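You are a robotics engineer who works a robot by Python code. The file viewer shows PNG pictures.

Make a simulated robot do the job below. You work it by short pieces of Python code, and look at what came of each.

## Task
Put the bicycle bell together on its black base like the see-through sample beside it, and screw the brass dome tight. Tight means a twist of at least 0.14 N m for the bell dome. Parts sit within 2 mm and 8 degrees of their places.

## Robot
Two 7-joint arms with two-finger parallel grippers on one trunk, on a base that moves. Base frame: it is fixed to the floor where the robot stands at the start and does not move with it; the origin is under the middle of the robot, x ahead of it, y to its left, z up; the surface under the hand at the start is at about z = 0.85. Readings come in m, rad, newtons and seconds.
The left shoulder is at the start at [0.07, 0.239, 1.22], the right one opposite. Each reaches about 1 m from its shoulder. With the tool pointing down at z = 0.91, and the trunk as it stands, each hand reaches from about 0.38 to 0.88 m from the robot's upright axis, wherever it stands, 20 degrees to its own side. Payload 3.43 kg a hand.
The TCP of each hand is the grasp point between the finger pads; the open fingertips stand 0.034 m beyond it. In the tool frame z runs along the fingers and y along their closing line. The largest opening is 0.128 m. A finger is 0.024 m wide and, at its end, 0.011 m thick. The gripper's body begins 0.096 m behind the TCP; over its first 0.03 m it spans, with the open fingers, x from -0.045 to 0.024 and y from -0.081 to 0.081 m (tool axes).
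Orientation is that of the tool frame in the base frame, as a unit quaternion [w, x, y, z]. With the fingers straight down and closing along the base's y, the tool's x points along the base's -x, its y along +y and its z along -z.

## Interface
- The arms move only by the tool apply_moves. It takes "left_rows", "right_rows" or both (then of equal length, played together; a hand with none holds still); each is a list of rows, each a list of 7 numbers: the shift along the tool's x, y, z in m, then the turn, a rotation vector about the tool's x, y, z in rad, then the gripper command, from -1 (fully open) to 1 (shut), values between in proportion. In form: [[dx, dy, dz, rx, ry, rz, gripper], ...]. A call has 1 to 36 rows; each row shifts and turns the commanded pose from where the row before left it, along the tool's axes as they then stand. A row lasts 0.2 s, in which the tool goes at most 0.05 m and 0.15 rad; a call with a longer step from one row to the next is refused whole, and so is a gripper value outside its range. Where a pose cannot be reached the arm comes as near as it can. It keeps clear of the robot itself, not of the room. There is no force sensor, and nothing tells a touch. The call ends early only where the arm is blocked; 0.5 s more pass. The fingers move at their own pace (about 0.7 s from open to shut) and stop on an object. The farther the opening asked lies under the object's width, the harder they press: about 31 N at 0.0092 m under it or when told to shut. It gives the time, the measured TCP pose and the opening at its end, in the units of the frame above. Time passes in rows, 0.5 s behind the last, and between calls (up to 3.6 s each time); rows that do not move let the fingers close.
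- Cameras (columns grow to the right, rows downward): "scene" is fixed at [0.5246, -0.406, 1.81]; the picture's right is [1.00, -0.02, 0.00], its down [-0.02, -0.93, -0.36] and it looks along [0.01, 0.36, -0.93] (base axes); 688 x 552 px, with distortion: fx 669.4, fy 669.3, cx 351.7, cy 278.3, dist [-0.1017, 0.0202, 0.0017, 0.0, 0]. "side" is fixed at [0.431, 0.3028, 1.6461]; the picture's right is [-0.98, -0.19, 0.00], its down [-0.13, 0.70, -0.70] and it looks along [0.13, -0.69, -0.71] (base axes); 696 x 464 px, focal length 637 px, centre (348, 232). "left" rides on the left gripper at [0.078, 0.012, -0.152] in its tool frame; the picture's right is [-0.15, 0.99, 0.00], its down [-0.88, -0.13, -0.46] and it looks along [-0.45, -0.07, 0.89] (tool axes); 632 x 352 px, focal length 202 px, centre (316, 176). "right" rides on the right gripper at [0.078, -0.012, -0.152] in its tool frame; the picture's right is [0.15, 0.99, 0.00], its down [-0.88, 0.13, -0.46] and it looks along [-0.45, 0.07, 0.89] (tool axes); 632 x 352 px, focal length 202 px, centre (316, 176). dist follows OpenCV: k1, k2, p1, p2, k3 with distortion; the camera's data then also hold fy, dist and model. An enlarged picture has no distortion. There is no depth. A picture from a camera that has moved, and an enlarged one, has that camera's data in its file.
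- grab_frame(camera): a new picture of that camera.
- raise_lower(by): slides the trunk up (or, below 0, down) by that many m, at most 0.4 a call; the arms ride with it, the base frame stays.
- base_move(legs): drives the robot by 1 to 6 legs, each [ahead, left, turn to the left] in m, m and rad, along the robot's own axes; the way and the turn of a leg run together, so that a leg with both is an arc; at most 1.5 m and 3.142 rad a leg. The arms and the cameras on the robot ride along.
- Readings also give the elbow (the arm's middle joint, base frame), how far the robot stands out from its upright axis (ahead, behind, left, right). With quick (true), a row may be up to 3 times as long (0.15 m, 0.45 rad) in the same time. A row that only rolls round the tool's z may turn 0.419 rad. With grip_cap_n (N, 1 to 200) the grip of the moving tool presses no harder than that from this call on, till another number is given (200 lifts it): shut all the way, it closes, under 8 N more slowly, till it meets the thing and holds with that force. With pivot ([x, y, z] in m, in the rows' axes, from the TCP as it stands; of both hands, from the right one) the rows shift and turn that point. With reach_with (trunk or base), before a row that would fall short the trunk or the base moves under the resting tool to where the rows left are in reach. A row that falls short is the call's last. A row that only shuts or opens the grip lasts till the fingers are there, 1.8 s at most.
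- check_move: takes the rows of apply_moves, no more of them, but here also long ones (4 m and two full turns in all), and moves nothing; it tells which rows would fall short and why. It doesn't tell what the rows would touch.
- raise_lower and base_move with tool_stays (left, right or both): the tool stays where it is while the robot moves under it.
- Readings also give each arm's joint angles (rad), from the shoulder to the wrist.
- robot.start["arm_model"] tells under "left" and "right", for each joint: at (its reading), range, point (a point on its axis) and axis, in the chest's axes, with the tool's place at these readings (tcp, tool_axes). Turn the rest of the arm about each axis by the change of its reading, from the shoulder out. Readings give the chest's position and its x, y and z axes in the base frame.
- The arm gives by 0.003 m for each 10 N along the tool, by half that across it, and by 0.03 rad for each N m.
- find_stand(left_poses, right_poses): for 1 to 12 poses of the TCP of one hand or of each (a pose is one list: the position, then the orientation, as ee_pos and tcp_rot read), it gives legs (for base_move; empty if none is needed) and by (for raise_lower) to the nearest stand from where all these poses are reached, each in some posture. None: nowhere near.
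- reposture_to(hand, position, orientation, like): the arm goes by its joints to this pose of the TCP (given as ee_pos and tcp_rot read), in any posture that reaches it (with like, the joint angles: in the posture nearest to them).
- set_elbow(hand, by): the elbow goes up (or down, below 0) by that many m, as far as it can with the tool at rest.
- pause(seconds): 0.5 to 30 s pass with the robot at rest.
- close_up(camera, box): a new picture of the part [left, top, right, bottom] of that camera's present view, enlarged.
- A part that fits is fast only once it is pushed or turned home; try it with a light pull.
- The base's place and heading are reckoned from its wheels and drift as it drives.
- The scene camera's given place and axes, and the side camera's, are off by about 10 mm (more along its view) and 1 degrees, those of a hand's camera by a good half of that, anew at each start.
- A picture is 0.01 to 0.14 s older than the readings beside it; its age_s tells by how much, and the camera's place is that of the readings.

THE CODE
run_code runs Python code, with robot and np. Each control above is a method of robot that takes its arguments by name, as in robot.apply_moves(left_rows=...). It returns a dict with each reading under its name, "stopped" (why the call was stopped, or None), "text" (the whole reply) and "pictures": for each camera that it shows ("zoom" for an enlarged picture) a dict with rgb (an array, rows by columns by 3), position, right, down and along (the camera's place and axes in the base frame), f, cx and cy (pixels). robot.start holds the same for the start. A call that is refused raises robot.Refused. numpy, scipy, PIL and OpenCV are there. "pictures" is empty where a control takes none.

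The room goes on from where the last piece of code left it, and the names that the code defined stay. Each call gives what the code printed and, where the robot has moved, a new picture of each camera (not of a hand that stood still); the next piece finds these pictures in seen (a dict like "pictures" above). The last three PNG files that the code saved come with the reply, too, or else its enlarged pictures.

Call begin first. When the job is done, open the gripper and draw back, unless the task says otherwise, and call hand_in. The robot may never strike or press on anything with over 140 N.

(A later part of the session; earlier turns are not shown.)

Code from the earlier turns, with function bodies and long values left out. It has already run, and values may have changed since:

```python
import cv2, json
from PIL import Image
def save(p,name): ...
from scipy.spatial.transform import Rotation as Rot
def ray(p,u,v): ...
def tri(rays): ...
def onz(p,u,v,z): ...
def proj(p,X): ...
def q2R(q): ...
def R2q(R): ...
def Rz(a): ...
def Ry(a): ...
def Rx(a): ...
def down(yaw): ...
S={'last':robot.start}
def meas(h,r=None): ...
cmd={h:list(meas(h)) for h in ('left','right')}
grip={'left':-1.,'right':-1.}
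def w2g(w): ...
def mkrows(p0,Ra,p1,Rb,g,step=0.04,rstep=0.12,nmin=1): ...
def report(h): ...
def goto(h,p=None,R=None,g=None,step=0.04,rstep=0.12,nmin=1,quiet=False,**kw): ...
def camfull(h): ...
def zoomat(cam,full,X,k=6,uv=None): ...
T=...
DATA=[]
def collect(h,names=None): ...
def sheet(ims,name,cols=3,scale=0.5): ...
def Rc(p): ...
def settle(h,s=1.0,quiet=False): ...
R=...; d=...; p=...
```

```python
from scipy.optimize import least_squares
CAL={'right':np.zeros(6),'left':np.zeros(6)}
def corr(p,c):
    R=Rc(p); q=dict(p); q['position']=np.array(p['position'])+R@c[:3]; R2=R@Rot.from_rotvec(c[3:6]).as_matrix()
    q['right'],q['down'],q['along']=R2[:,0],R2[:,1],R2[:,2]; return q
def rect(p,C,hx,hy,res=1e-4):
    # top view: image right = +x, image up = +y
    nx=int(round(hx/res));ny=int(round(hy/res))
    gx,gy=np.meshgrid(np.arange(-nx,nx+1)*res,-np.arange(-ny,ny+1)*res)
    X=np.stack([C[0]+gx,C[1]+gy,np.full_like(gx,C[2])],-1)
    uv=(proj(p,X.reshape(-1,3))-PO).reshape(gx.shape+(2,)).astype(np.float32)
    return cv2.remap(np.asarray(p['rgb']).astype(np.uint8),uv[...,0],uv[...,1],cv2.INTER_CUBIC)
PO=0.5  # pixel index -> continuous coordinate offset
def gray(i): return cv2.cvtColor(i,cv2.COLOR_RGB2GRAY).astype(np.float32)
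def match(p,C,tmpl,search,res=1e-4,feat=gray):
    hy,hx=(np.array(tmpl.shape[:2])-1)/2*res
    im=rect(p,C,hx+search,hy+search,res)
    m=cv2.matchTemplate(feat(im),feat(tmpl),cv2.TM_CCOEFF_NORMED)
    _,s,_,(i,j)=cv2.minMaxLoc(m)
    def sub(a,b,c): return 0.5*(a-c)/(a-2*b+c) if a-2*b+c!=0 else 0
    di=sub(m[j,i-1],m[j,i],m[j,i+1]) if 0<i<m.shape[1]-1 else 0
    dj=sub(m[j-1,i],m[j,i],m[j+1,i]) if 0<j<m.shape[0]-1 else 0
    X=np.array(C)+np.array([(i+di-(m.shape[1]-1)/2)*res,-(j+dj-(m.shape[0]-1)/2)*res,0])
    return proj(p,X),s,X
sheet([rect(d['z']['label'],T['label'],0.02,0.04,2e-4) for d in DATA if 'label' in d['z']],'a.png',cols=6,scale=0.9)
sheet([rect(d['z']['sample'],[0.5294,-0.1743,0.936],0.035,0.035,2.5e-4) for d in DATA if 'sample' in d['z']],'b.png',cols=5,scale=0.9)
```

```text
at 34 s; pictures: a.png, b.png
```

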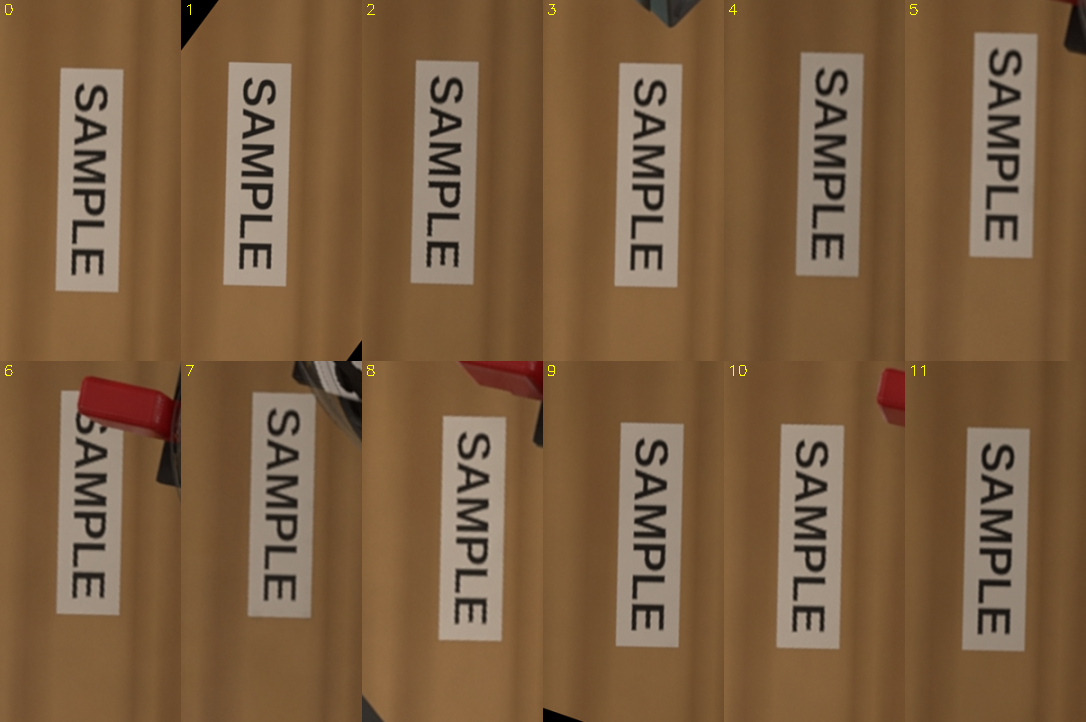

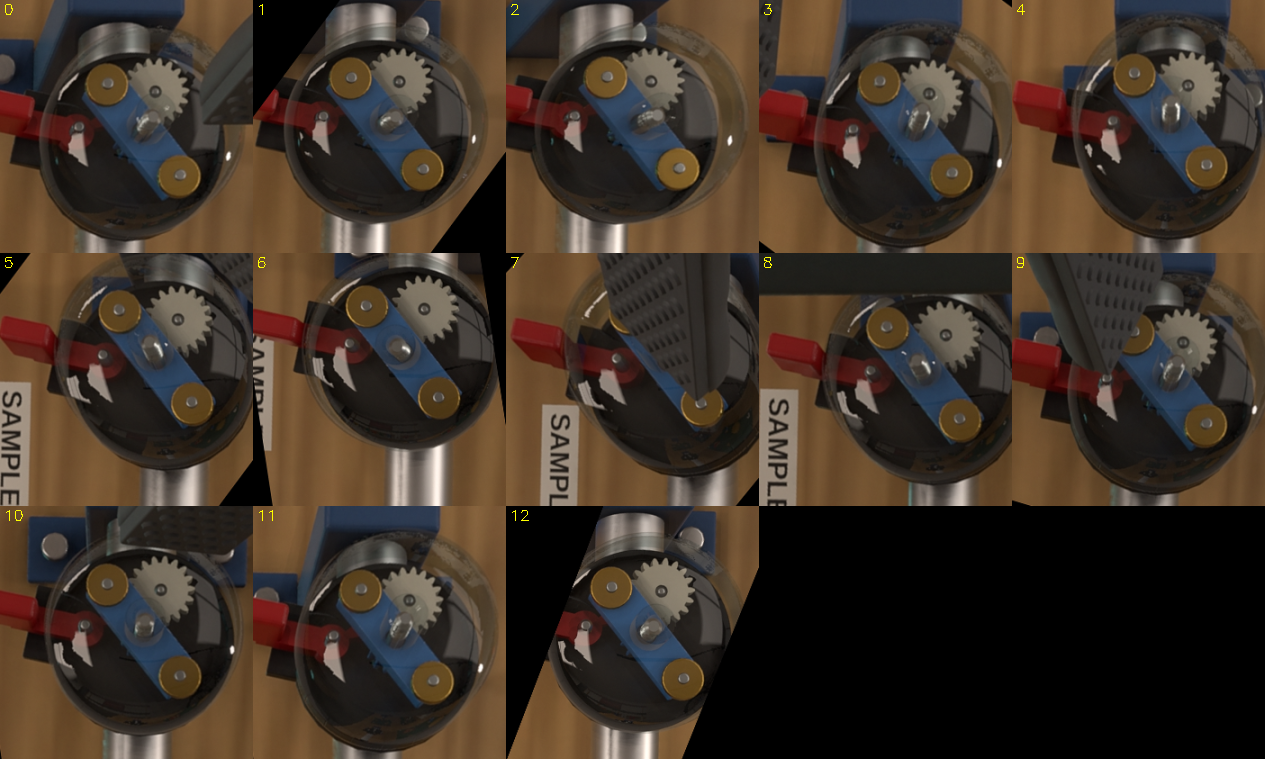

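```python
FE={}
def addf(n,key,ref,C,half):
    FE[n]={'key':key,'X':np.array(C,float),'ref':ref,'uv':proj(corr(DATA[ref]['z'][key],CAL['right']),C),'half':half}
addf('L1','label',0,[0.466,-0.158,0.85],0.009); addf('L2','label',0,[0.466,-0.188,0.85],0.009)
addf('W1','sample',0,[0.5241,-0.1626,0.936],0.0055); addf('W2','sample',0,[0.5444,-0.1879,0.936],0.0055)
addf('G','gear',4,onz(DATA[4]['z']['gear'],268,145,0.868),0.009)
addf('S1','striker',4,onz(DATA[4]['z']['striker'],185,110,0.875),0.0055);addf('S2','striker',4,onz(DATA[4]['z']['striker'],344,222,0.875),0.0055)
addf('LV','lever',4,onz(DATA[4]['z']['lever'],254,170,0.883),0.006)
def observe(search,thr=0.8):
    obs=[]
    for n,f in FE.items():
        pr=corr(DATA[f['ref']]['z'][f['key']],CAL[DATA[f['ref']]['h']]); C=onz(pr,*f['uv'],f['X'][2])
        t=rect(pr,C,f['half'],f['half'])
        for i,d in enumerate(DATA):
            if f['key'] not in d['z']: continue
            uv,s,X=match(corr(d['z'][f['key']],CAL[d['h']]),f['X'],t,search)
            if s>thr: obs.append((n,i,uv,s))
    return obs
def BA(obs,show=True):
    names=list(FE); 
    def res(x):
        out=[]
        cs={'right':x[:6],'left':x[6:12]}
        for n,i,uv,s in obs:
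            k=names.index(n); d=DATA[i]
            out+=list(proj(corr(d['z'][FE[n]['key']],cs[d['h']]),x[12+3*k:15+3*k])-uv)
        return np.r_[out,x[:3]/0.02,x[3:6]/0.04,x[6:9]/0.02,x[9:12]/0.04]
    x0=np.r_[CAL['right'],CAL['left'],np.concatenate([FE[n]['X'] for n in names])]
    s=least_squares(res,x0,loss='soft_l1',f_scale=1.5,x_scale=1e-3)
    CAL['right']=s.x[:6].copy();CAL['left']=s.x[6:12].copy()
    for k,n in enumerate(names): FE[n]['X']=s.x[12+3*k:15+3*k].copy()
    e=s.fun[:-12].reshape(-1,2)
    if show:
        print('CAL',CAL['right'][:3]*1000,np.degrees(CAL['right'][3:]),CAL['left'][:3]*1000,np.degrees(CAL['left'][3:]),'rms',np.sqrt((e**2).mean()))
        for n in names: print(n,FE[n]['X'])
        for i in range(len(DATA)): print(i,' '.join(f'{o[0]}({a:.1f},{b:.1f})' for o,(a,b) in zip(obs,e) if o[1]==i))
    return e
obs=observe(0.012); BA(obs,False); obs=observe(0.004); e=BA(obs)
```

```text
CAL [ 2.604   3.5078 -3.3913] [0.352  0.0309 0.5382] [-0. -0. -0.] [-0.  0. -0.] rms 1.661726644604573
L1 [ 0.4654 -0.1511  0.8464]
L2 [ 0.4652 -0.1819  0.8466]
W1 [ 0.5258 -0.1558  0.9324]
W2 [ 0.5465 -0.1822  0.9323]
G [ 0.7809 -0.1487  0.865 ]
S1 [ 0.7909 -0.3209  0.8617]
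S2 [ 0.7611 -0.3039  0.8622]
LV [ 0.6697 -0.3102  0.8727]
0 L1(0.0,-2.0) L2(-0.2,-2.1) W1(0.5,-2.4) W2(0.1,-2.1) LV(-1.4,-0.7)
1 L1(-0.1,-1.4) L2(-0.1,-1.1) W1(0.4,-2.7) W2(0.5,-2.2) G(-1.1,-0.5)
2 L1(-1.4,1.3) L2(-1.7,1.6) W1(-1.6,1.4) W2(-1.9,1.9)
3 L1(3.7,-2.9) L2(3.7,-3.2) W1(4.8,-3.5) W2(4.3,-3.8)
4 L1(-0.6,1.9) L2(-0.6,1.6) W1(-0.7,1.0) W2(-0.8,0.5) G(-0.9,0.6) S1(-0.7,-0.1) S2(-0.8,-0.0) LV(-1.0,0.6)
5 L1(-0.0,-3.4) L2(0.2,-3.7)
6 L2(-0.8,-0.0)
7 L1(1.7,-2.3) L2(2.1,-2.3)
8 L1(1.7,1.9) L2(2.1,1.6) S1(0.5,-1.3) S2(0.5,-1.5) LV(0.6,-0.5)
9 L1(-0.2,1.4) L2(-0.3,1.4) W2(-0.3,0.4) G(0.3,0.2) S1(2.8,0.9) S2(2.5,0.9) LV(2.0,1.5)
10 L1(-0.3,2.1) L2(-0.3,1.8) W1(-1.8,0.6) W2(-1.9,0.2) LV(-0.5,1.0)
11 L1(-0.3,1.2) L2(0.0,1.0) W1(0.2,-0.4) W2(0.0,-0.6) LV(-0.7,-0.3)
12 W1(0.3,2.5) W2(0.8,1.5)
at 34 s; pictures: none, as the robot has not moved
```

```python
def corr2(p,h,dv=None):
    q=corr(p,CAL[h])
    if dv is not None:
        Rw=Rot.from_rotvec(dv[3:]).as_matrix()
        q['position']=q['position']+dv[:3]
        for k in ('right','down','along'): q[k]=Rw@q[k]
    return q
def P(i,key): return corr2(DATA[i]['z'][key],DATA[i]['h'],DATA[i].get('dv'))
def observe(search,thr=0.8):
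    obs=[]
    for n,f in FE.items():
        pr=P(f['ref'],f['key']); C=onz(pr,*f['uv'],f['X'][2])
        t=rect(pr,C,f['half'],f['half'])
        for i,d in enumerate(DATA):
            if f['key'] not in d['z']: continue
            uv,s,X=match(P(i,f['key']),f['X'],t,search)
            if s>f.get('thr',thr): obs.append((n,i,uv,s))
    return obs
def BA2(obs,show=True,sp=0.0005,sr=0.0015,spx=0.3):
    names=list(FE); N=len(DATA); nf=len(names)
    base=[(Rc(DATA[i]['z'][FE[n]['key']]),DATA[i]['z'][FE[n]['key']]) for n,i,uv,s in obs]
    Rn=np.array([b[0] for b in base]); pn=np.array([b[1]['position'] for b in base]); K=np.array([[b[1]['f'],b[1]['cx'],b[1]['cy']] for b in base])
    fi=np.array([names.index(o[0]) for o in obs]); vi=np.array([o[1] for o in obs]); hi=np.array([0 if DATA[o[1]]['h']=='right' else 1 for o in obs]); UV=np.array([o[2] for o in obs])
    def res(x):
        cs=x[:12].reshape(2,6); X=x[12:12+3*nf].reshape(-1,3); dv=x[12+3*nf:].reshape(-1,6)
        Rm=Rot.from_rotvec(cs[:,3:]).as_matrix()[hi]; Rw=Rot.from_rotvec(dv[:,3:]).as_matrix()[vi]
        pos=pn+np.einsum('nij,nj->ni',Rn,cs[hi,:3])+dv[vi,:3]; R=Rw@Rn@Rm
        c=np.einsum('nji,nj->ni',R,X[fi]-pos); uv=K[:,1:]+K[:,:1]*c[:,:2]/c[:,2:]
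        return np.r_[((uv-UV)/spx).ravel(),(cs[:,:3]/0.005).ravel(),(cs[:,3:]/0.01).ravel(),(dv[:,:3]/sp).ravel(),(dv[:,3:]/sr).ravel()]
    x0=np.r_[CAL['right'],CAL['left'],np.concatenate([FE[n]['X'] for n in names]),np.concatenate([d.get('dv',np.zeros(6)) for d in DATA])]
    s=least_squares(res,x0,loss='soft_l1',f_scale=2,x_scale=1e-3)
    CAL['right']=s.x[:6].copy();CAL['left']=s.x[6:12].copy()
    for k,n in enumerate(names): FE[n]['X']=s.x[12+3*k:15+3*k].copy()
    for i,d in enumerate(DATA): d['dv']=s.x[12+3*nf+6*i:18+3*nf+6*i].copy()
    e=s.fun[:2*len(obs)].reshape(-1,2)*spx
    if show:
        sd=np.sqrt(np.diag(np.linalg.pinv(s.jac.T@s.jac)))
        print('CAL',CAL['right'][:3]*1000,np.degrees(CAL['right'][3:]),CAL['left'][:3]*1000,np.degrees(CAL['left'][3:]),'rms',np.sqrt((e**2).mean()),'sd',sd[:3]*1000,np.degrees(sd[3:6]))
        for n in names: print(n,FE[n]['X'],sum(o[0]==n for o in obs))
        for i in range(len(DATA)): print(i,np.round(DATA[i]['dv'][:3]*1000,2),np.round(np.degrees(DATA[i]['dv'][3:]),2),' '.join(f'{o[0]}({a:.1f},{b:.1f})' for o,(a,b) in zip(obs,e) if o[1]==i))
    return e
BA2(obs,False); obs=observe(0.003,0.75); e=BA2(obs)
sheet([rect(P(i,'base'),[0.53,-0.279,0.922],0.04,0.032,2.5e-4) for i,d in enumerate(DATA) if 'base' in d['z']],'a.png',cols=4,scale=0.9)
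```

```text
CAL [ 2.7811  1.9931 -3.255 ] [0.0844 0.1157 0.2992] [-0.  0.  0.] [ 0.  0. -0.] rms 0.06661272304425142 sd [0.2737 0.4506 1.0609] [0.0549 0.0715 0.1352]
L1 [ 0.4654 -0.152   0.8485] 11
L2 [ 0.4652 -0.1826  0.8485] 12
W1 [ 0.5253 -0.156   0.9331] 8
W2 [ 0.546  -0.1821  0.933 ] 11
G [ 0.7799 -0.147   0.866 ] 3
S1 [ 0.7869 -0.3186  0.8667] 3
S2 [ 0.7578 -0.302   0.8668] 3
LV [ 0.6682 -0.3089  0.8761] 6
0 [-0.45 -0.03  0.44] [-0.04  0.   -0.02] L1(-0.0,0.0) L2(-0.0,0.0) W1(0.1,-0.0) W2(0.0,-0.0) LV(-0.1,0.0)
1 [-0.06  0.02  0.15] [0.01 0.03 0.06] L1(-0.0,-0.0) L2(-0.0,0.0) W1(0.0,-0.0) W2(-0.0,0.1) G(0.0,-0.0)
2 [ 0.34 -0.4   0.3 ] [-0.08 -0.06  0.01] L1(0.0,-0.1) L2(-0.1,0.0) W1(0.0,-0.0) W2(-0.0,0.1)
3 [-0.79  0.17 -0.12] [-0.02  0.02  0.07] L1(-0.1,0.0) L2(-0.0,-0.1) W1(0.2,0.1) W2(0.0,-0.1)
4 [0.07 0.23 0.3 ] [ 0.06 -0.06  0.03] L1(0.0,0.1) L2(0.0,0.0) W1(-0.1,-0.1) W2(0.0,-0.0) G(0.0,0.0) S1(-0.1,-0.0) S2(-0.0,0.0) LV(0.0,0.1)
5 [ 0.57 -0.45 -0.21] [-0.02 -0.03 -0.04] L1(0.1,0.1) L2(-0.1,-0.0) W2(0.0,-0.1)
6 [-0.11  0.14  0.05] [ 0.02  0.02 -0.01] L2(-0.0,0.0)
7 [ 0.   -0.35 -0.13] [-0.07 -0.01  0.03] L1(0.0,-0.0) L2(0.0,-0.0)
8 [-0.28  0.45  0.14] [-0.01  0.02 -0.06] L1(-0.1,-0.1) L2(0.0,-0.1) W2(0.0,0.3) S1(0.1,0.0) S2(0.0,-0.1) LV(-0.0,0.0)
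9 [ 0.4   0.41 -0.12] [ 0.09  0.03 -0.  ] L1(-0.0,-0.0) L2(0.0,0.0) W2(-0.0,0.1) G(-0.1,-0.1) S1(0.1,0.0) S2(0.1,0.1) LV(-0.1,-0.1)
10 [ 0.17 -0.6  -0.52] [ 0.02  0.02 -0.06] L1(0.1,0.0) L2(0.1,-0.0) W1(-0.2,0.0) W2(-0.1,-0.0) LV(0.1,0.0)
11 [-0.08  0.11 -0.22] [0.01 0.01 0.01] L1(-0.1,0.0) L2(0.0,-0.0) W1(0.1,0.0) W2(-0.1,-0.1) LV(0.0,-0.0)
12 [ 0.13  0.22 -0.07] [ 0.02 -0.02  0.01] W1(-0.1,0.0) W2(0.1,-0.0)
at 34 s; pictures: a.png
```

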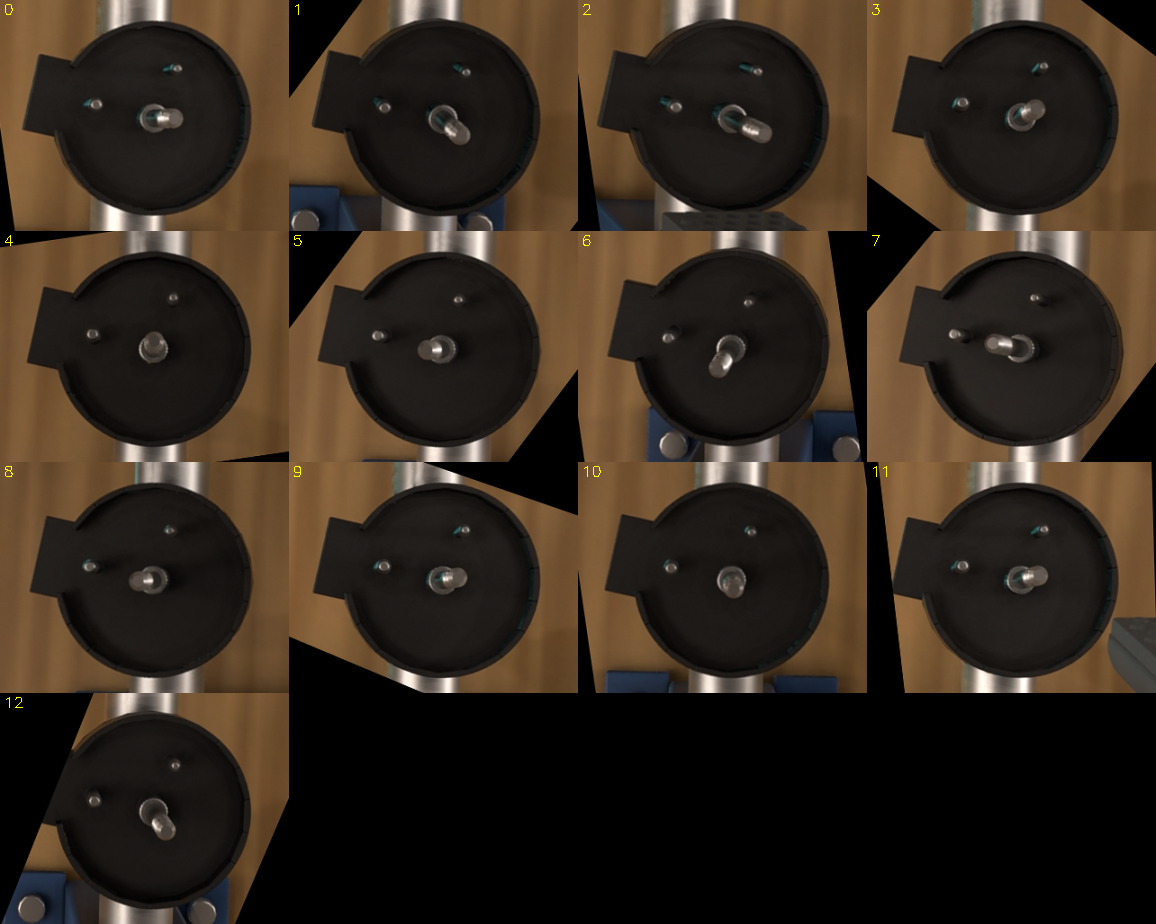

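```python
f4=corr2(DATA[4]['full'],'right',DATA[4]['dv'])
for n,uv,z in [('ts1',(236,29),0.857),('ts2',(112,4),0.857),('ts3',(147,163),0.857),('bs1',(293,48),0.856),('bs2',(337,57),0.856),('dome',(152,98),0.87),('peg1',(216,111),0.87)]:
    print(n,onz(f4,*uv,z))
T.update({'lever':np.array([0.668,-0.309,0.876]),'gear':np.array([0.78,-0.147,0.866]),'striker':np.array([0.772,-0.31,0.867]),'dome':np.array([0.768,-0.228,0.868]),'base':np.array([0.533,-0.279,0.922]),'sample':np.array([0.535,-0.169,0.93]),
 'ts1':np.array([0.642,-0.338,0.857]),'ts2':np.array([0.795,-0.342,0.857]),'ts4':np.array([0.65,-0.12,0.857]),'bs':np.array([0.53,-0.335,0.856])})
n0=len(DATA)
for p,R in [([0.68,-0.27,1.0],down(0)),([0.74,-0.24,0.99],down(0)),([0.70,-0.25,0.99],down(60)),([0.68,-0.25,0.99],down(120)),([0.66,-0.27,0.99],down(160))]:
    goto('right',p,R,quiet=True); settle('right',0.5); d=collect('right'); print(list(d['z']))
sheet([d['z']['lever']['rgb'] for d in DATA[n0:] if 'lever' in d['z']],'a.png',cols=2,scale=1)
sheet([d['z']['gear']['rgb'] for d in DATA[n0:] if 'gear' in d['z']],'b.png',cols=2,scale=1)
sheet([d['z']['striker']['rgb'] for d in DATA[n0:] if 'striker' in d['z']],'c.png',cols=2,scale=1)
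```

```text
ts1 [ 0.6402 -0.3433  0.857 ]
ts2 [ 0.7948 -0.3468  0.857 ]
ts3 [ 0.8017 -0.1239  0.857 ]
bs1 [ 0.5632 -0.3329  0.856 ]
bs2 [ 0.5007 -0.3312  0.856 ]
dome [ 0.7599 -0.2401  0.87  ]
peg1 [ 0.669  -0.2347  0.87  ]
right pos [ 0.6763 -0.2703  1.001 ] err mm [-3.7 -0.3  1. ] rot err deg [-0.11  0.23 -0.11] w 0.128 stopped None
['lever', 'gear', 'striker', 'dome', 'ts1', 'ts2', 'ts4']
right pos [ 0.68   -0.2684  1.    ] err mm [-60.  -28.4  10. ] rot err deg [-0.11  0.    0.  ] w 0.128 stopped None
['lever', 'gear', 'striker', 'dome', 'ts1', 'ts2', 'ts4']
right pos [ 0.6419 -0.2781  0.9992] err mm [-58.1 -28.1   9.2] rot err deg [0.2  0.11 0.26] w 0.128 stopped None
['label', 'base', 'sample', 'lever', 'striker', 'dome', 'ts1', 'ts2', 'ts4', 'bs']
right pos [ 0.6215 -0.2796  0.9991] err mm [-58.5 -29.6   9.1] rot err deg [0.17 0.3  0.25] w 0.128 stopped None
['label', 'base', 'lever', 'gear', 'striker', 'dome', 'ts1', 'ts4', 'bs']
right pos [ 0.6019 -0.297   0.9981] err mm [-58.1 -27.    8.1] rot err deg [ 0.11 -0.02  0.3 ] w 0.128 stopped None
['label', 'base', 'sample', 'lever', 'ts1', 'ts4', 'bs']
at 45 s; pictures: scene, right, side, a.png, b.png, c.png
```

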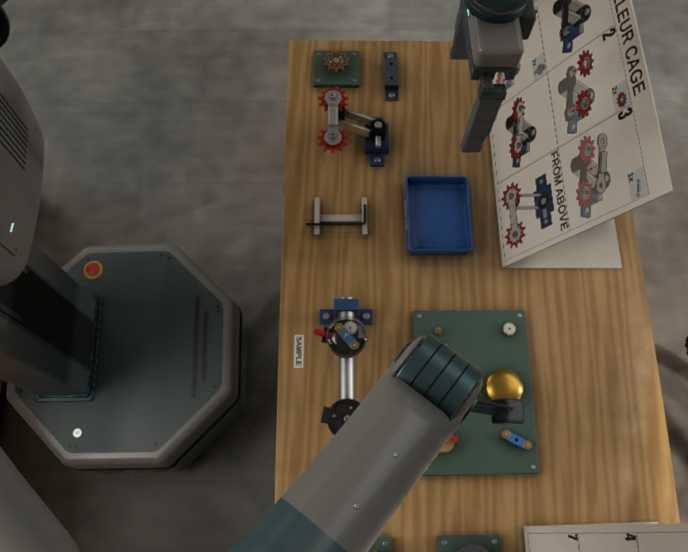

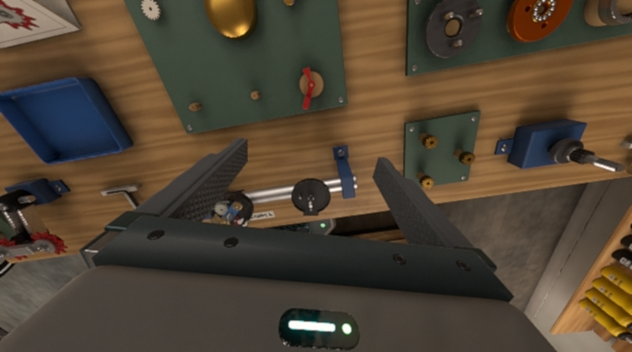

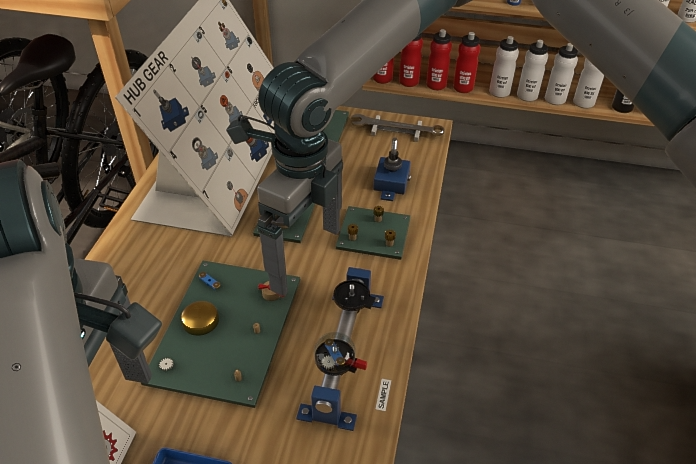

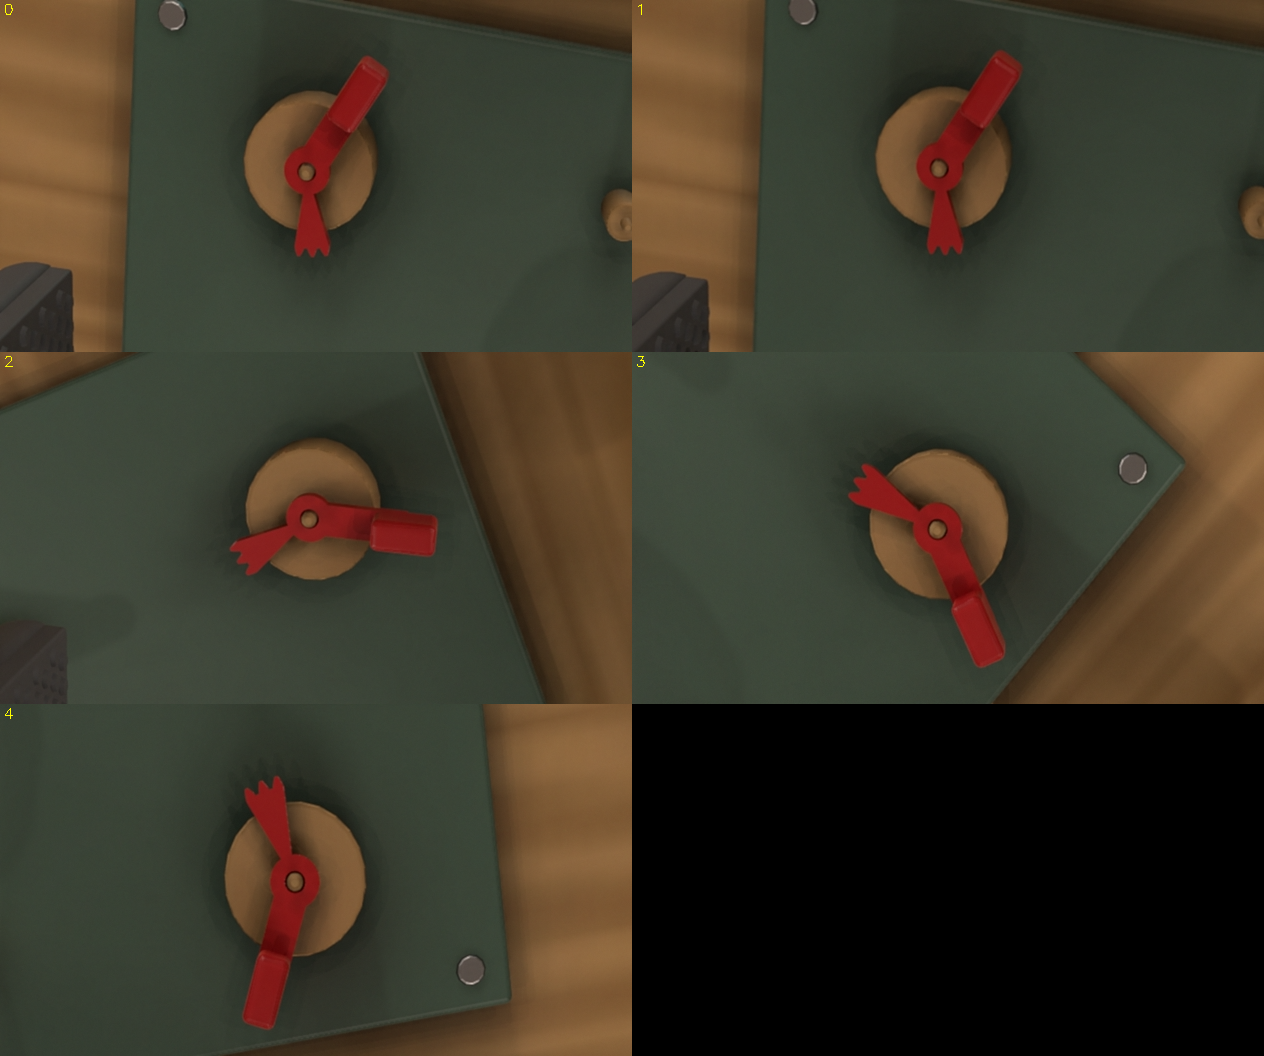

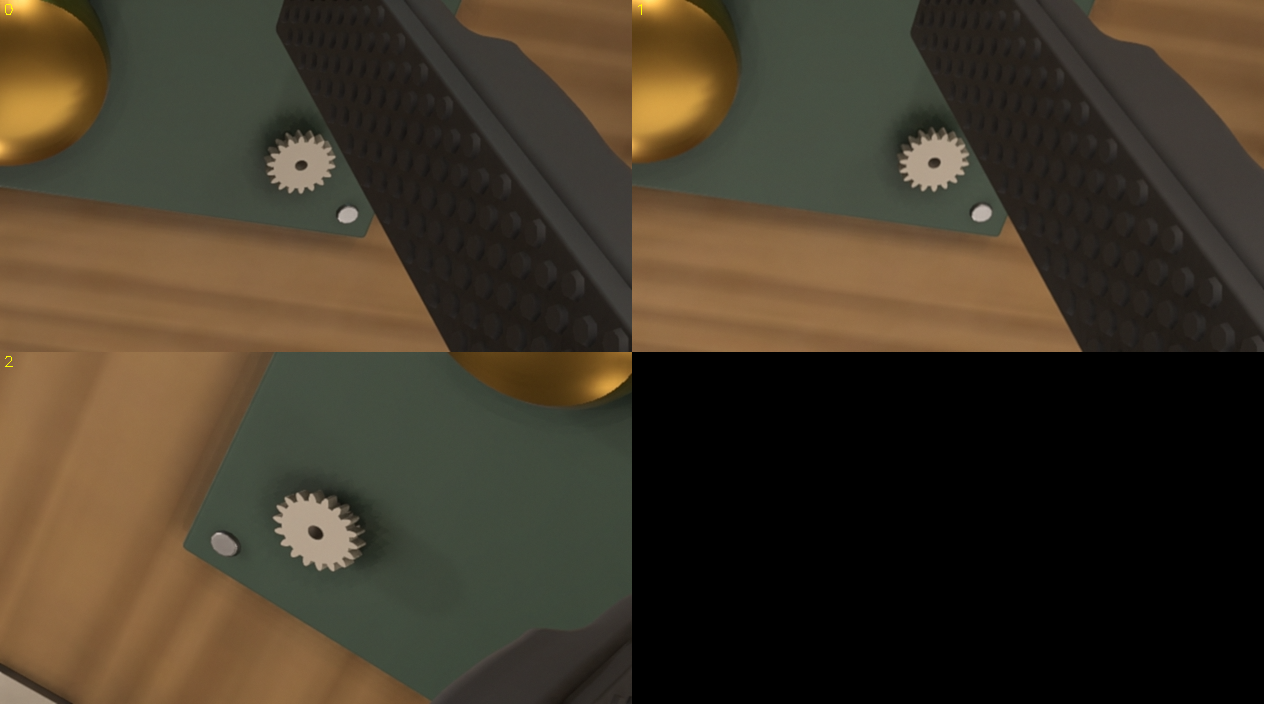

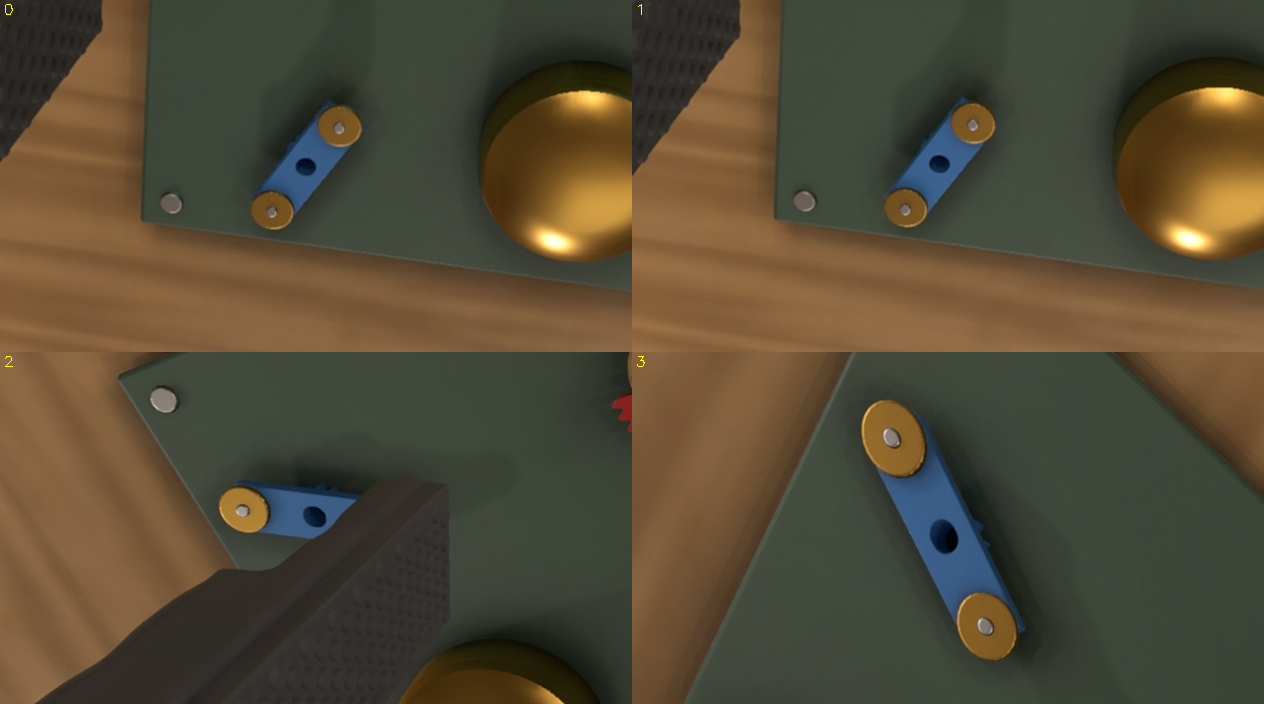

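```python
for d in DATA[n0-1:]: print(d['tcp'][0],d['j'])
print(S['last']['text'])
cmd['right']=[meas('right')[0],down(160)]
def chk(h,p,R):
    rows=mkrows(cmd[h][0],cmd[h][1],np.array(p,float),R,grip[h],0.05,0.14)
    if len(rows)>36: rows=mkrows(cmd[h][0],cmd[h][1],np.array(p,float),R,grip[h],0.2,0.5)
    r=robot.check_move(**{h+'_rows':rows}); print(p,r['text']); return r
chk('right',[0.74,-0.24,0.99],down(0))
chk('right',[0.78,-0.147,0.90],down(0))
chk('right',[0.772,-0.31,0.90],down(150))
```

```text
[ 0.5994 -0.2479  1.0407] [-0.857, 2.485, 0.709, 2.032, 1.67, -0.915, 1.707]
[ 0.6763 -0.2703  1.001 ] [-1.129, 2.557, 0.869, 1.522, 1.984, -1.173, 0.724]
[ 0.68   -0.2684  1.    ] [-1.152, 2.553, 0.901, 1.511, 1.965, -1.19, 0.73]
[ 0.6419 -0.2781  0.9992] [-1.155, 2.452, 0.967, 1.663, 1.873, -1.225, -0.227]
[ 0.6215 -0.2796  0.9991] [-1.126, 2.426, 0.944, 1.74, 1.862, -1.21, -1.232]
[ 0.6019 -0.297   0.9981] [-1.072, 2.384, 0.873, 1.806, 1.859, -1.173, -1.932]
t: 45.5
left_ee_pos: [0.6903, 0.084, 1.1432]
left_tcp_rot: [0.0, 0.0, 1.0, 0.001]
left_width: 0.1281
left_joint angles: [1.607, 0.274, -1.154, 1.286, 1.478, -1.99, 1.0]
left_elbow: [0.4912, 0.3232, 1.2475]
right_ee_pos: [0.6019, -0.297, 0.9981]
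right_tcp_rot: [-0.001, 0.985, -0.171, 0.0]
right_width: 0.128
right_joint angles: [-1.072, 2.384, 0.873, 1.806, 1.859, -1.173, -1.932]
right_elbow: [0.3686, -0.5165, 1.3598]
trunk travel left (down, up): [-0.7, 0.24]
robot x, y, heading: [-0.0005, -0.0006, -0.001]
stands out: [0.746, 0.299, 0.411, 0.604]
chest position: [0.0065, -0.0004, 1.2193]
chest axes: [[1.0, 0.0, -0.0047], [0.0, 1.0, 0.0009], [0.0047, -0.0009, 1.0]]
[0.74, -0.24, 0.99] right hand would fall short: row 12, 13, 14, 15, 16, 17, 18, 19, 20 (row 12: joint 1, 2 at its end (1 is at the shoulder); short by 0.008 m and 0.122 rad; another posture of the arm reaches the last pose; with reach_with the robot looks for a place from which the rows are in reach)
[0.78, -0.147, 0.9] right hand would fall short: row 7, 8, 9, 10, 11, 12, 13, 14, 15, 16, 17, 18, 19, 20 (row 7: joint 1, 2 at its end (1 is at the shoulder); short by 0.015 m and 0.14 rad; another posture of the arm reaches the last pose; with reach_with the robot looks for a place from which the rows are in reach)
[0.772, -0.31, 0.9] right hand would fall short: row 2, 3, 4 (row 2: joint 1, 2 at its end (1 is at the shoulder); short by 0.007 m and 0.0 rad; another posture of the arm reaches the last pose; with reach_with the robot looks for a place from which the rows are in reach)
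at 45 s; pictures: scene, side
```

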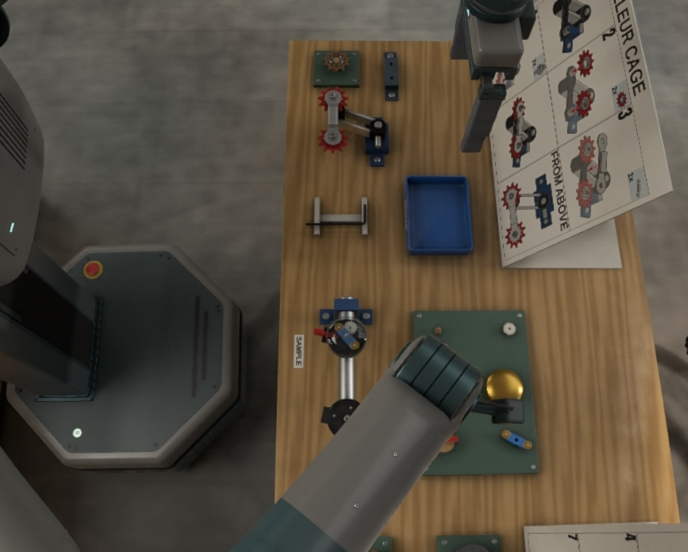

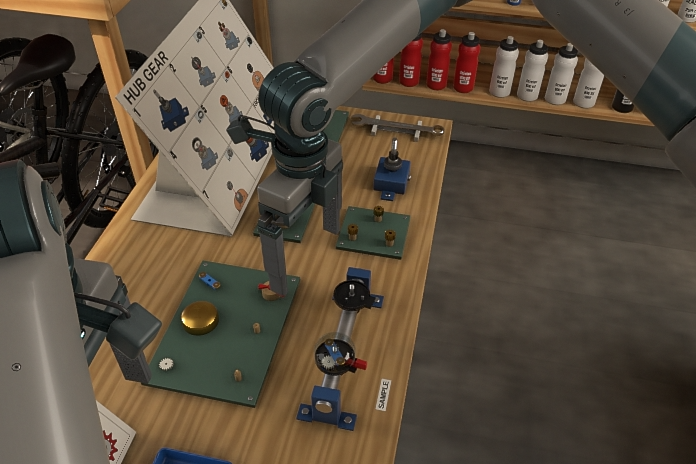

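```python
AM=robot.start['arm_model']
def fk(h,q,chest=None):
    m=AM[h]; pts=np.array(m['point']); ax=np.array(m['axis']); R=np.eye(3); t=np.zeros(3); js=[]
    for k in range(7):
        js.append(R@pts[k]+t)
        Rk=Rot.from_rotvec(ax[k]/np.linalg.norm(ax[k])*(q[k]-m['at'][k])).as_matrix()
        t=R@(pts[k]-Rk@pts[k])+t; R=R@Rk
    cp=np.array(S['last']['chest position']) if chest is None else chest; cR=np.array(S['last']['chest axes']).T
    U,_,Vt=np.linalg.svd(cR@R@np.array(m['tool_axes']).T)
    return cp+cR@(R@np.array(m['tcp'])+t), U@Vt, cp+np.array(js)@cR.T
print(fk('right',S['last']['right_joint angles'])[0],meas('right')[0])
def ik(h,p,R,q0,w=0.002):
    rg=np.array(AM[h]['range']); q0=np.clip(q0,rg[:,0]+1e-3,rg[:,1]-1e-3); mid=rg.mean(1); half=(rg[:,1]-rg[:,0])/2
    def res(q):
        a,b,_=fk(h,q); return np.r_[a-p,0.3*Rot.from_matrix(b@R.T).as_rotvec(),w*((q-mid)/half)**3]
    s=least_squares(res,q0,bounds=(rg[:,0],rg[:,1])); return s.x,np.linalg.norm(s.fun[:6]),fk(h,s.x)[2][3]
for p,y in [([0.45,-0.42,1.16],0),([0.53,-0.28,0.96],0),([0.53,-0.28,0.96],180),([0.65,-0.3,0.91],150),([0.78,-0.147,0.9],0),([0.772,-0.31,0.9],-30)]:
    for q0 in ([1.6,0.6,-1.5,1.5,1.5,-1.5,0],[1.6,0.6,-1.5,1.5,-1.5,1.5,0]):
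        q,e,el=ik('right',np.array(p),down(y),np.array(q0,float)); print(p,y,np.round(q,2),round(e,4),el)
```

```text
[ 0.5992 -0.2957  1.0012] [ 0.6019 -0.297   0.9981]
[0.45, -0.42, 1.16] 0 [ 2.14  1.27 -1.73  2.07  1.91 -1.82  0.83] 0.0 [ 0.2086 -0.6371  1.3012]
[0.45, -0.42, 1.16] 0 [ 2.13  1.27 -1.72  2.07 -1.24  1.83 -2.31] 0.0 [ 0.2093 -0.6372  1.2997]
[0.53, -0.28, 0.96] 0 [ 1.63  0.94 -1.72  2.05  1.56 -1.47  1.11] 0.0 [ 0.3508 -0.5647  1.2313]
[0.53, -0.28, 0.96] 0 [ 1.65  0.94 -1.75  2.05 -1.58  1.45 -2.04] 0.0 [ 0.3512 -0.5641  1.2365]
[0.53, -0.28, 0.96] 180 [ 1.63  0.94 -1.72  2.05  1.56 -1.47 -2.04] 0.0 [ 0.3509 -0.5646  1.2315]
[0.53, -0.28, 0.96] 180 [ 1.65  0.94 -1.74  2.05 -1.58  1.45  1.11] 0.0 [ 0.3512 -0.5641  1.2363]
[0.65, -0.3, 0.91] 150 [ 1.5   0.79 -1.66  1.59  1.52 -1.43 -1.81] 0.0 [ 0.3965 -0.5184  1.1949]
[0.65, -0.3, 0.91] 150 [ 1.54  0.78 -1.72  1.59 -1.6   1.4   1.33] 0.0 [ 0.3979 -0.5175  1.2049]
[0.78, -0.147, 0.9] 0 [ 1.46  0.27 -1.59  0.9   1.52 -1.47  0.64] 0.0 [ 0.4913 -0.3192  1.1728]
[0.78, -0.147, 0.9] 0 [ 1.5   0.26 -1.7   0.9  -1.53  1.42 -2.51] 0.0 [ 0.4928 -0.3182  1.1867]
[0.772, -0.31, 0.9] -30 [ 1.46  0.53 -1.58  0.97  1.53 -1.46  0.97] 0.0 [ 0.4563 -0.4248  1.1747]
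[0.772, -0.31, 0.9] -30 [ 1.5   0.52 -1.69  0.97 -1.53  1.41 -2.17] 0.0 [ 0.458  -0.424   1.1888]
at 45 s; pictures: none, as the robot has not moved
```

```python
class Short(Exception): pass
def goto(h,p=None,R=None,g=None,step=0.04,rstep=0.12,nmin=1,quiet=False,**kw):
    p=cmd[h][0] if p is None else np.array(p,float); R=cmd[h][1] if R is None else R
    if g is not None: grip[h]=g
    rows=mkrows(cmd[h][0],cmd[h][1],p,R,grip[h],step,rstep,nmin)
    for i in range(0,len(rows),36):
        r=robot.apply_moves(**{h+'_rows':rows[i:i+36]},**kw); S['last']=r
        extra=[l for l in r['text'].split('\n') if not any(l.startswith(k) for k in ('t:','left_','right_','trunk travel','robot x','stands out','chest','right joints allow','left joints allow'))]
        if extra: print('NOTE',extra)
        if r['stopped'] or 'short' in r['text']:
            cmd[h]=list(meas(h)); raise Short(r['text'])
    cmd[h]=[p.copy(),R.copy()]
    if not quiet: report(h)
    return r
goto('right',[0.56,-0.33,1.12],down(160))
goto('right',[0.45,-0.42,1.20],down(30))
q,e,el=ik('right',np.array([0.45,-0.42,1.20]),down(30),np.array([1.6,0.6,-1.5,1.5,1.5,-1.5,0])); print(q,S['last']['right_joint angles'])
r=robot.reposture_to(hand='right',position=[0.45,-0.42,1.20],orientation=[float(x) for x in R2q(down(30))],like=[float(x) for x in q]); S['last']=r; print(r['text']); report('right')
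```

```text
right pos [ 0.5617 -0.3326  1.1209] err mm [ 1.7 -2.6  0.9] rot err deg [ 0.21 -0.15  0.08] w 0.128 stopped None
right pos [ 0.4508 -0.4219  1.2022] err mm [ 0.8 -1.9  2.2] rot err deg [-0.19 -0.17  0.13] w 0.128 stopped None
[ 2.2435  1.2245 -1.766   2.0033  1.9679 -1.8709  0.2935] [-0.237, 2.129, 0.478, 2.014, 2.135, -1.499, 0.103]
t: 58.4
left_ee_pos: [0.69, 0.084, 1.1433]
left_tcp_rot: [0.0, 0.0, 1.0, 0.001]
left_width: 0.1281
left_joint angles: [1.585, 0.274, -1.14, 1.295, 1.457, -1.991, 1.0]
left_elbow: [0.4888, 0.327, 1.2488]
right_ee_pos: [0.4504, -0.421, 1.1994]
right_tcp_rot: [-0.001, -0.259, 0.966, 0.0]
right_width: 0.128
right_joint angles: [2.122, 1.241, -1.623, 2.032, 1.95, -1.904, 0.325]
right_elbow: [0.2157, -0.6331, 1.315]
trunk travel left (down, up): [-0.7, 0.24]
robot x, y, heading: [-0.0005, -0.0006, -0.001]
stands out: [0.746, 0.299, 0.411, 0.711]
chest position: [0.0049, -0.0011, 1.2284]
chest axes: [[1.0, -0.0001, -0.0039], [0.0001, 1.0, 0.0014], [0.0039, -0.0014, 1.0]]
right pos [ 0.4504 -0.421   1.1994] err mm [ 0.4 -1.  -0.6] rot err deg [-0.03  0.11  0.02] w 0.128 stopped None
at 58 s; pictures: scene, right, side
```

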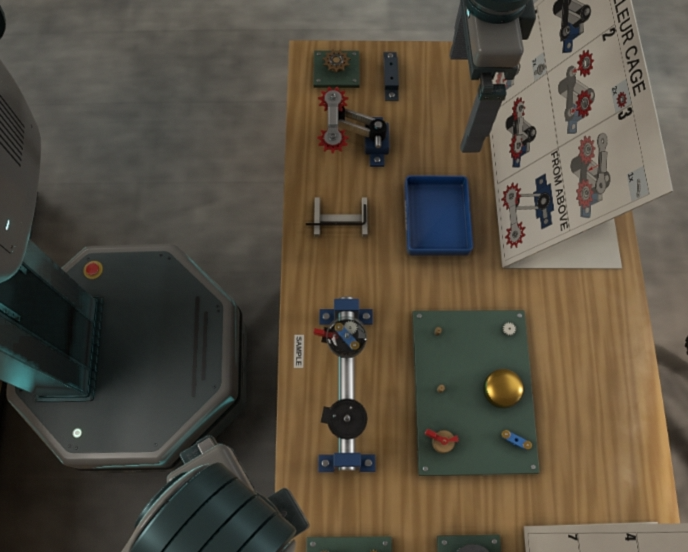

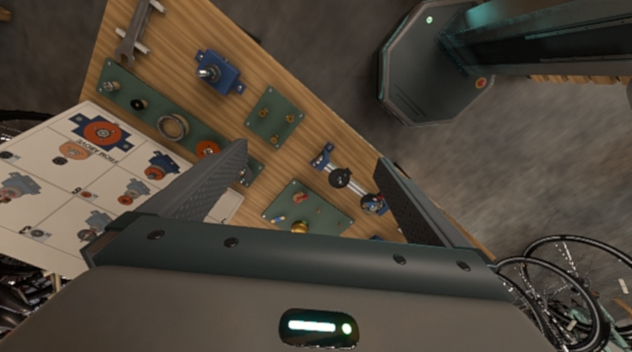

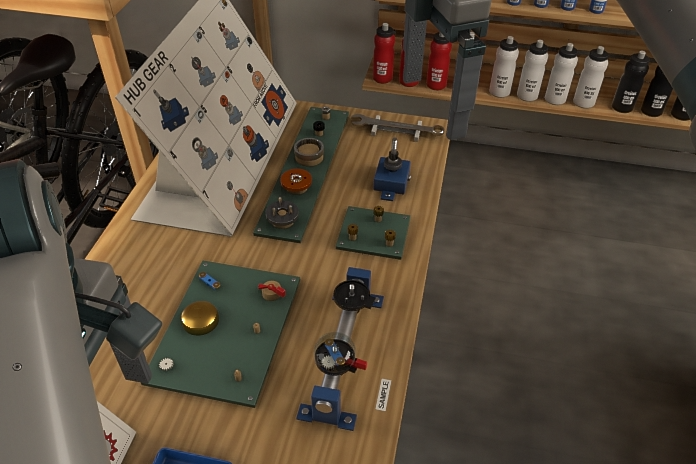

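```python
T.update({'dome':np.array([0.76,-0.24,0.868]),'ts1':np.array([0.6402,-0.3433,0.857]),'ts2':np.array([0.7948,-0.3468,0.857]),'ts4':np.array([0.647,-0.12,0.857])})
n1=len(DATA)
goto('right',[0.62,-0.28,1.05],down(0))
for p,R in [([0.78,-0.16,0.97],down(0)),([0.78,-0.2,0.97],down(60)),([0.78,-0.27,0.97],down(90)),([0.77,-0.30,0.96],down(0)),([0.76,-0.28,0.97],down(-60))]:
    goto('right',p,R,quiet=True); settle('right',0.5); d=collect('right'); print(list(d['z']),d['j'])
sheet([d['z']['dome']['rgb'] for d in DATA[n1:] if 'dome' in d['z']],'a.png',cols=2,scale=1)
sheet([d['z']['gear']['rgb'] for d in DATA[n1:] if 'gear' in d['z']],'b.png',cols=2,scale=1)
sheet([d['z']['striker']['rgb'] for d in DATA[n1:] if 'striker' in d['z']],'c.png',cols=2,scale=1)
```

```text
right pos [ 0.6203 -0.2803  1.0509] err mm [ 0.3 -0.3  0.9] rot err deg [-0.23  0.46  0.11] w 0.128 stopped None
right pos [ 0.7809 -0.1601  0.9742] err mm [ 0.9 -0.1  4.2] rot err deg [-0.23  0.11  0.23] w 0.128 stopped None
['gear', 'striker', 'dome', 'ts2', 'ts4'] [1.62, 0.3, -1.738, 0.96, 1.693, -1.473, 0.646]
right pos [ 0.7812 -0.1988  0.9687] err mm [ 1.2  1.2 -1.3] rot err deg [ 0.2   0.11 -0.16] w 0.128 stopped None
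['label', 'sample', 'gear', 'striker', 'dome', 'ts2', 'ts4'] [1.574, 0.374, -1.667, 0.988, 1.625, -1.492, -0.435]
right pos [ 0.7818 -0.27    0.9705] err mm [1.8 0.  0.5] rot err deg [0.16 0.16 0.16] w 0.128 stopped None
['label', 'base', 'lever', 'gear', 'striker', 'dome', 'ts1', 'ts2', 'bs'] [1.562, 0.471, -1.634, 0.983, 1.6, -1.508, -1.063]
right pos [ 0.7689 -0.2985  0.9596] err mm [-1.1  1.5 -0.4] rot err deg [0.23 0.11 0.23] w 0.128 stopped None
['lever', 'gear', 'striker', 'dome', 'ts2', 'ts4'] [1.536, 0.539, -1.618, 1.038, 1.58, -1.496, 0.496]
right pos [ 0.7595 -0.2794  0.9698] err mm [-0.5  0.6 -0.2] rot err deg [ 0.02  0.26 -0.16] w 0.128 stopped None
['lever', 'gear', 'striker', 'dome', 'ts1', 'ts2', 'bs'] [1.567, 0.545, -1.642, 1.117, 1.599, -1.501, 1.621]
at 75 s; pictures: scene, right, side, a.png, b.png, c.png
```

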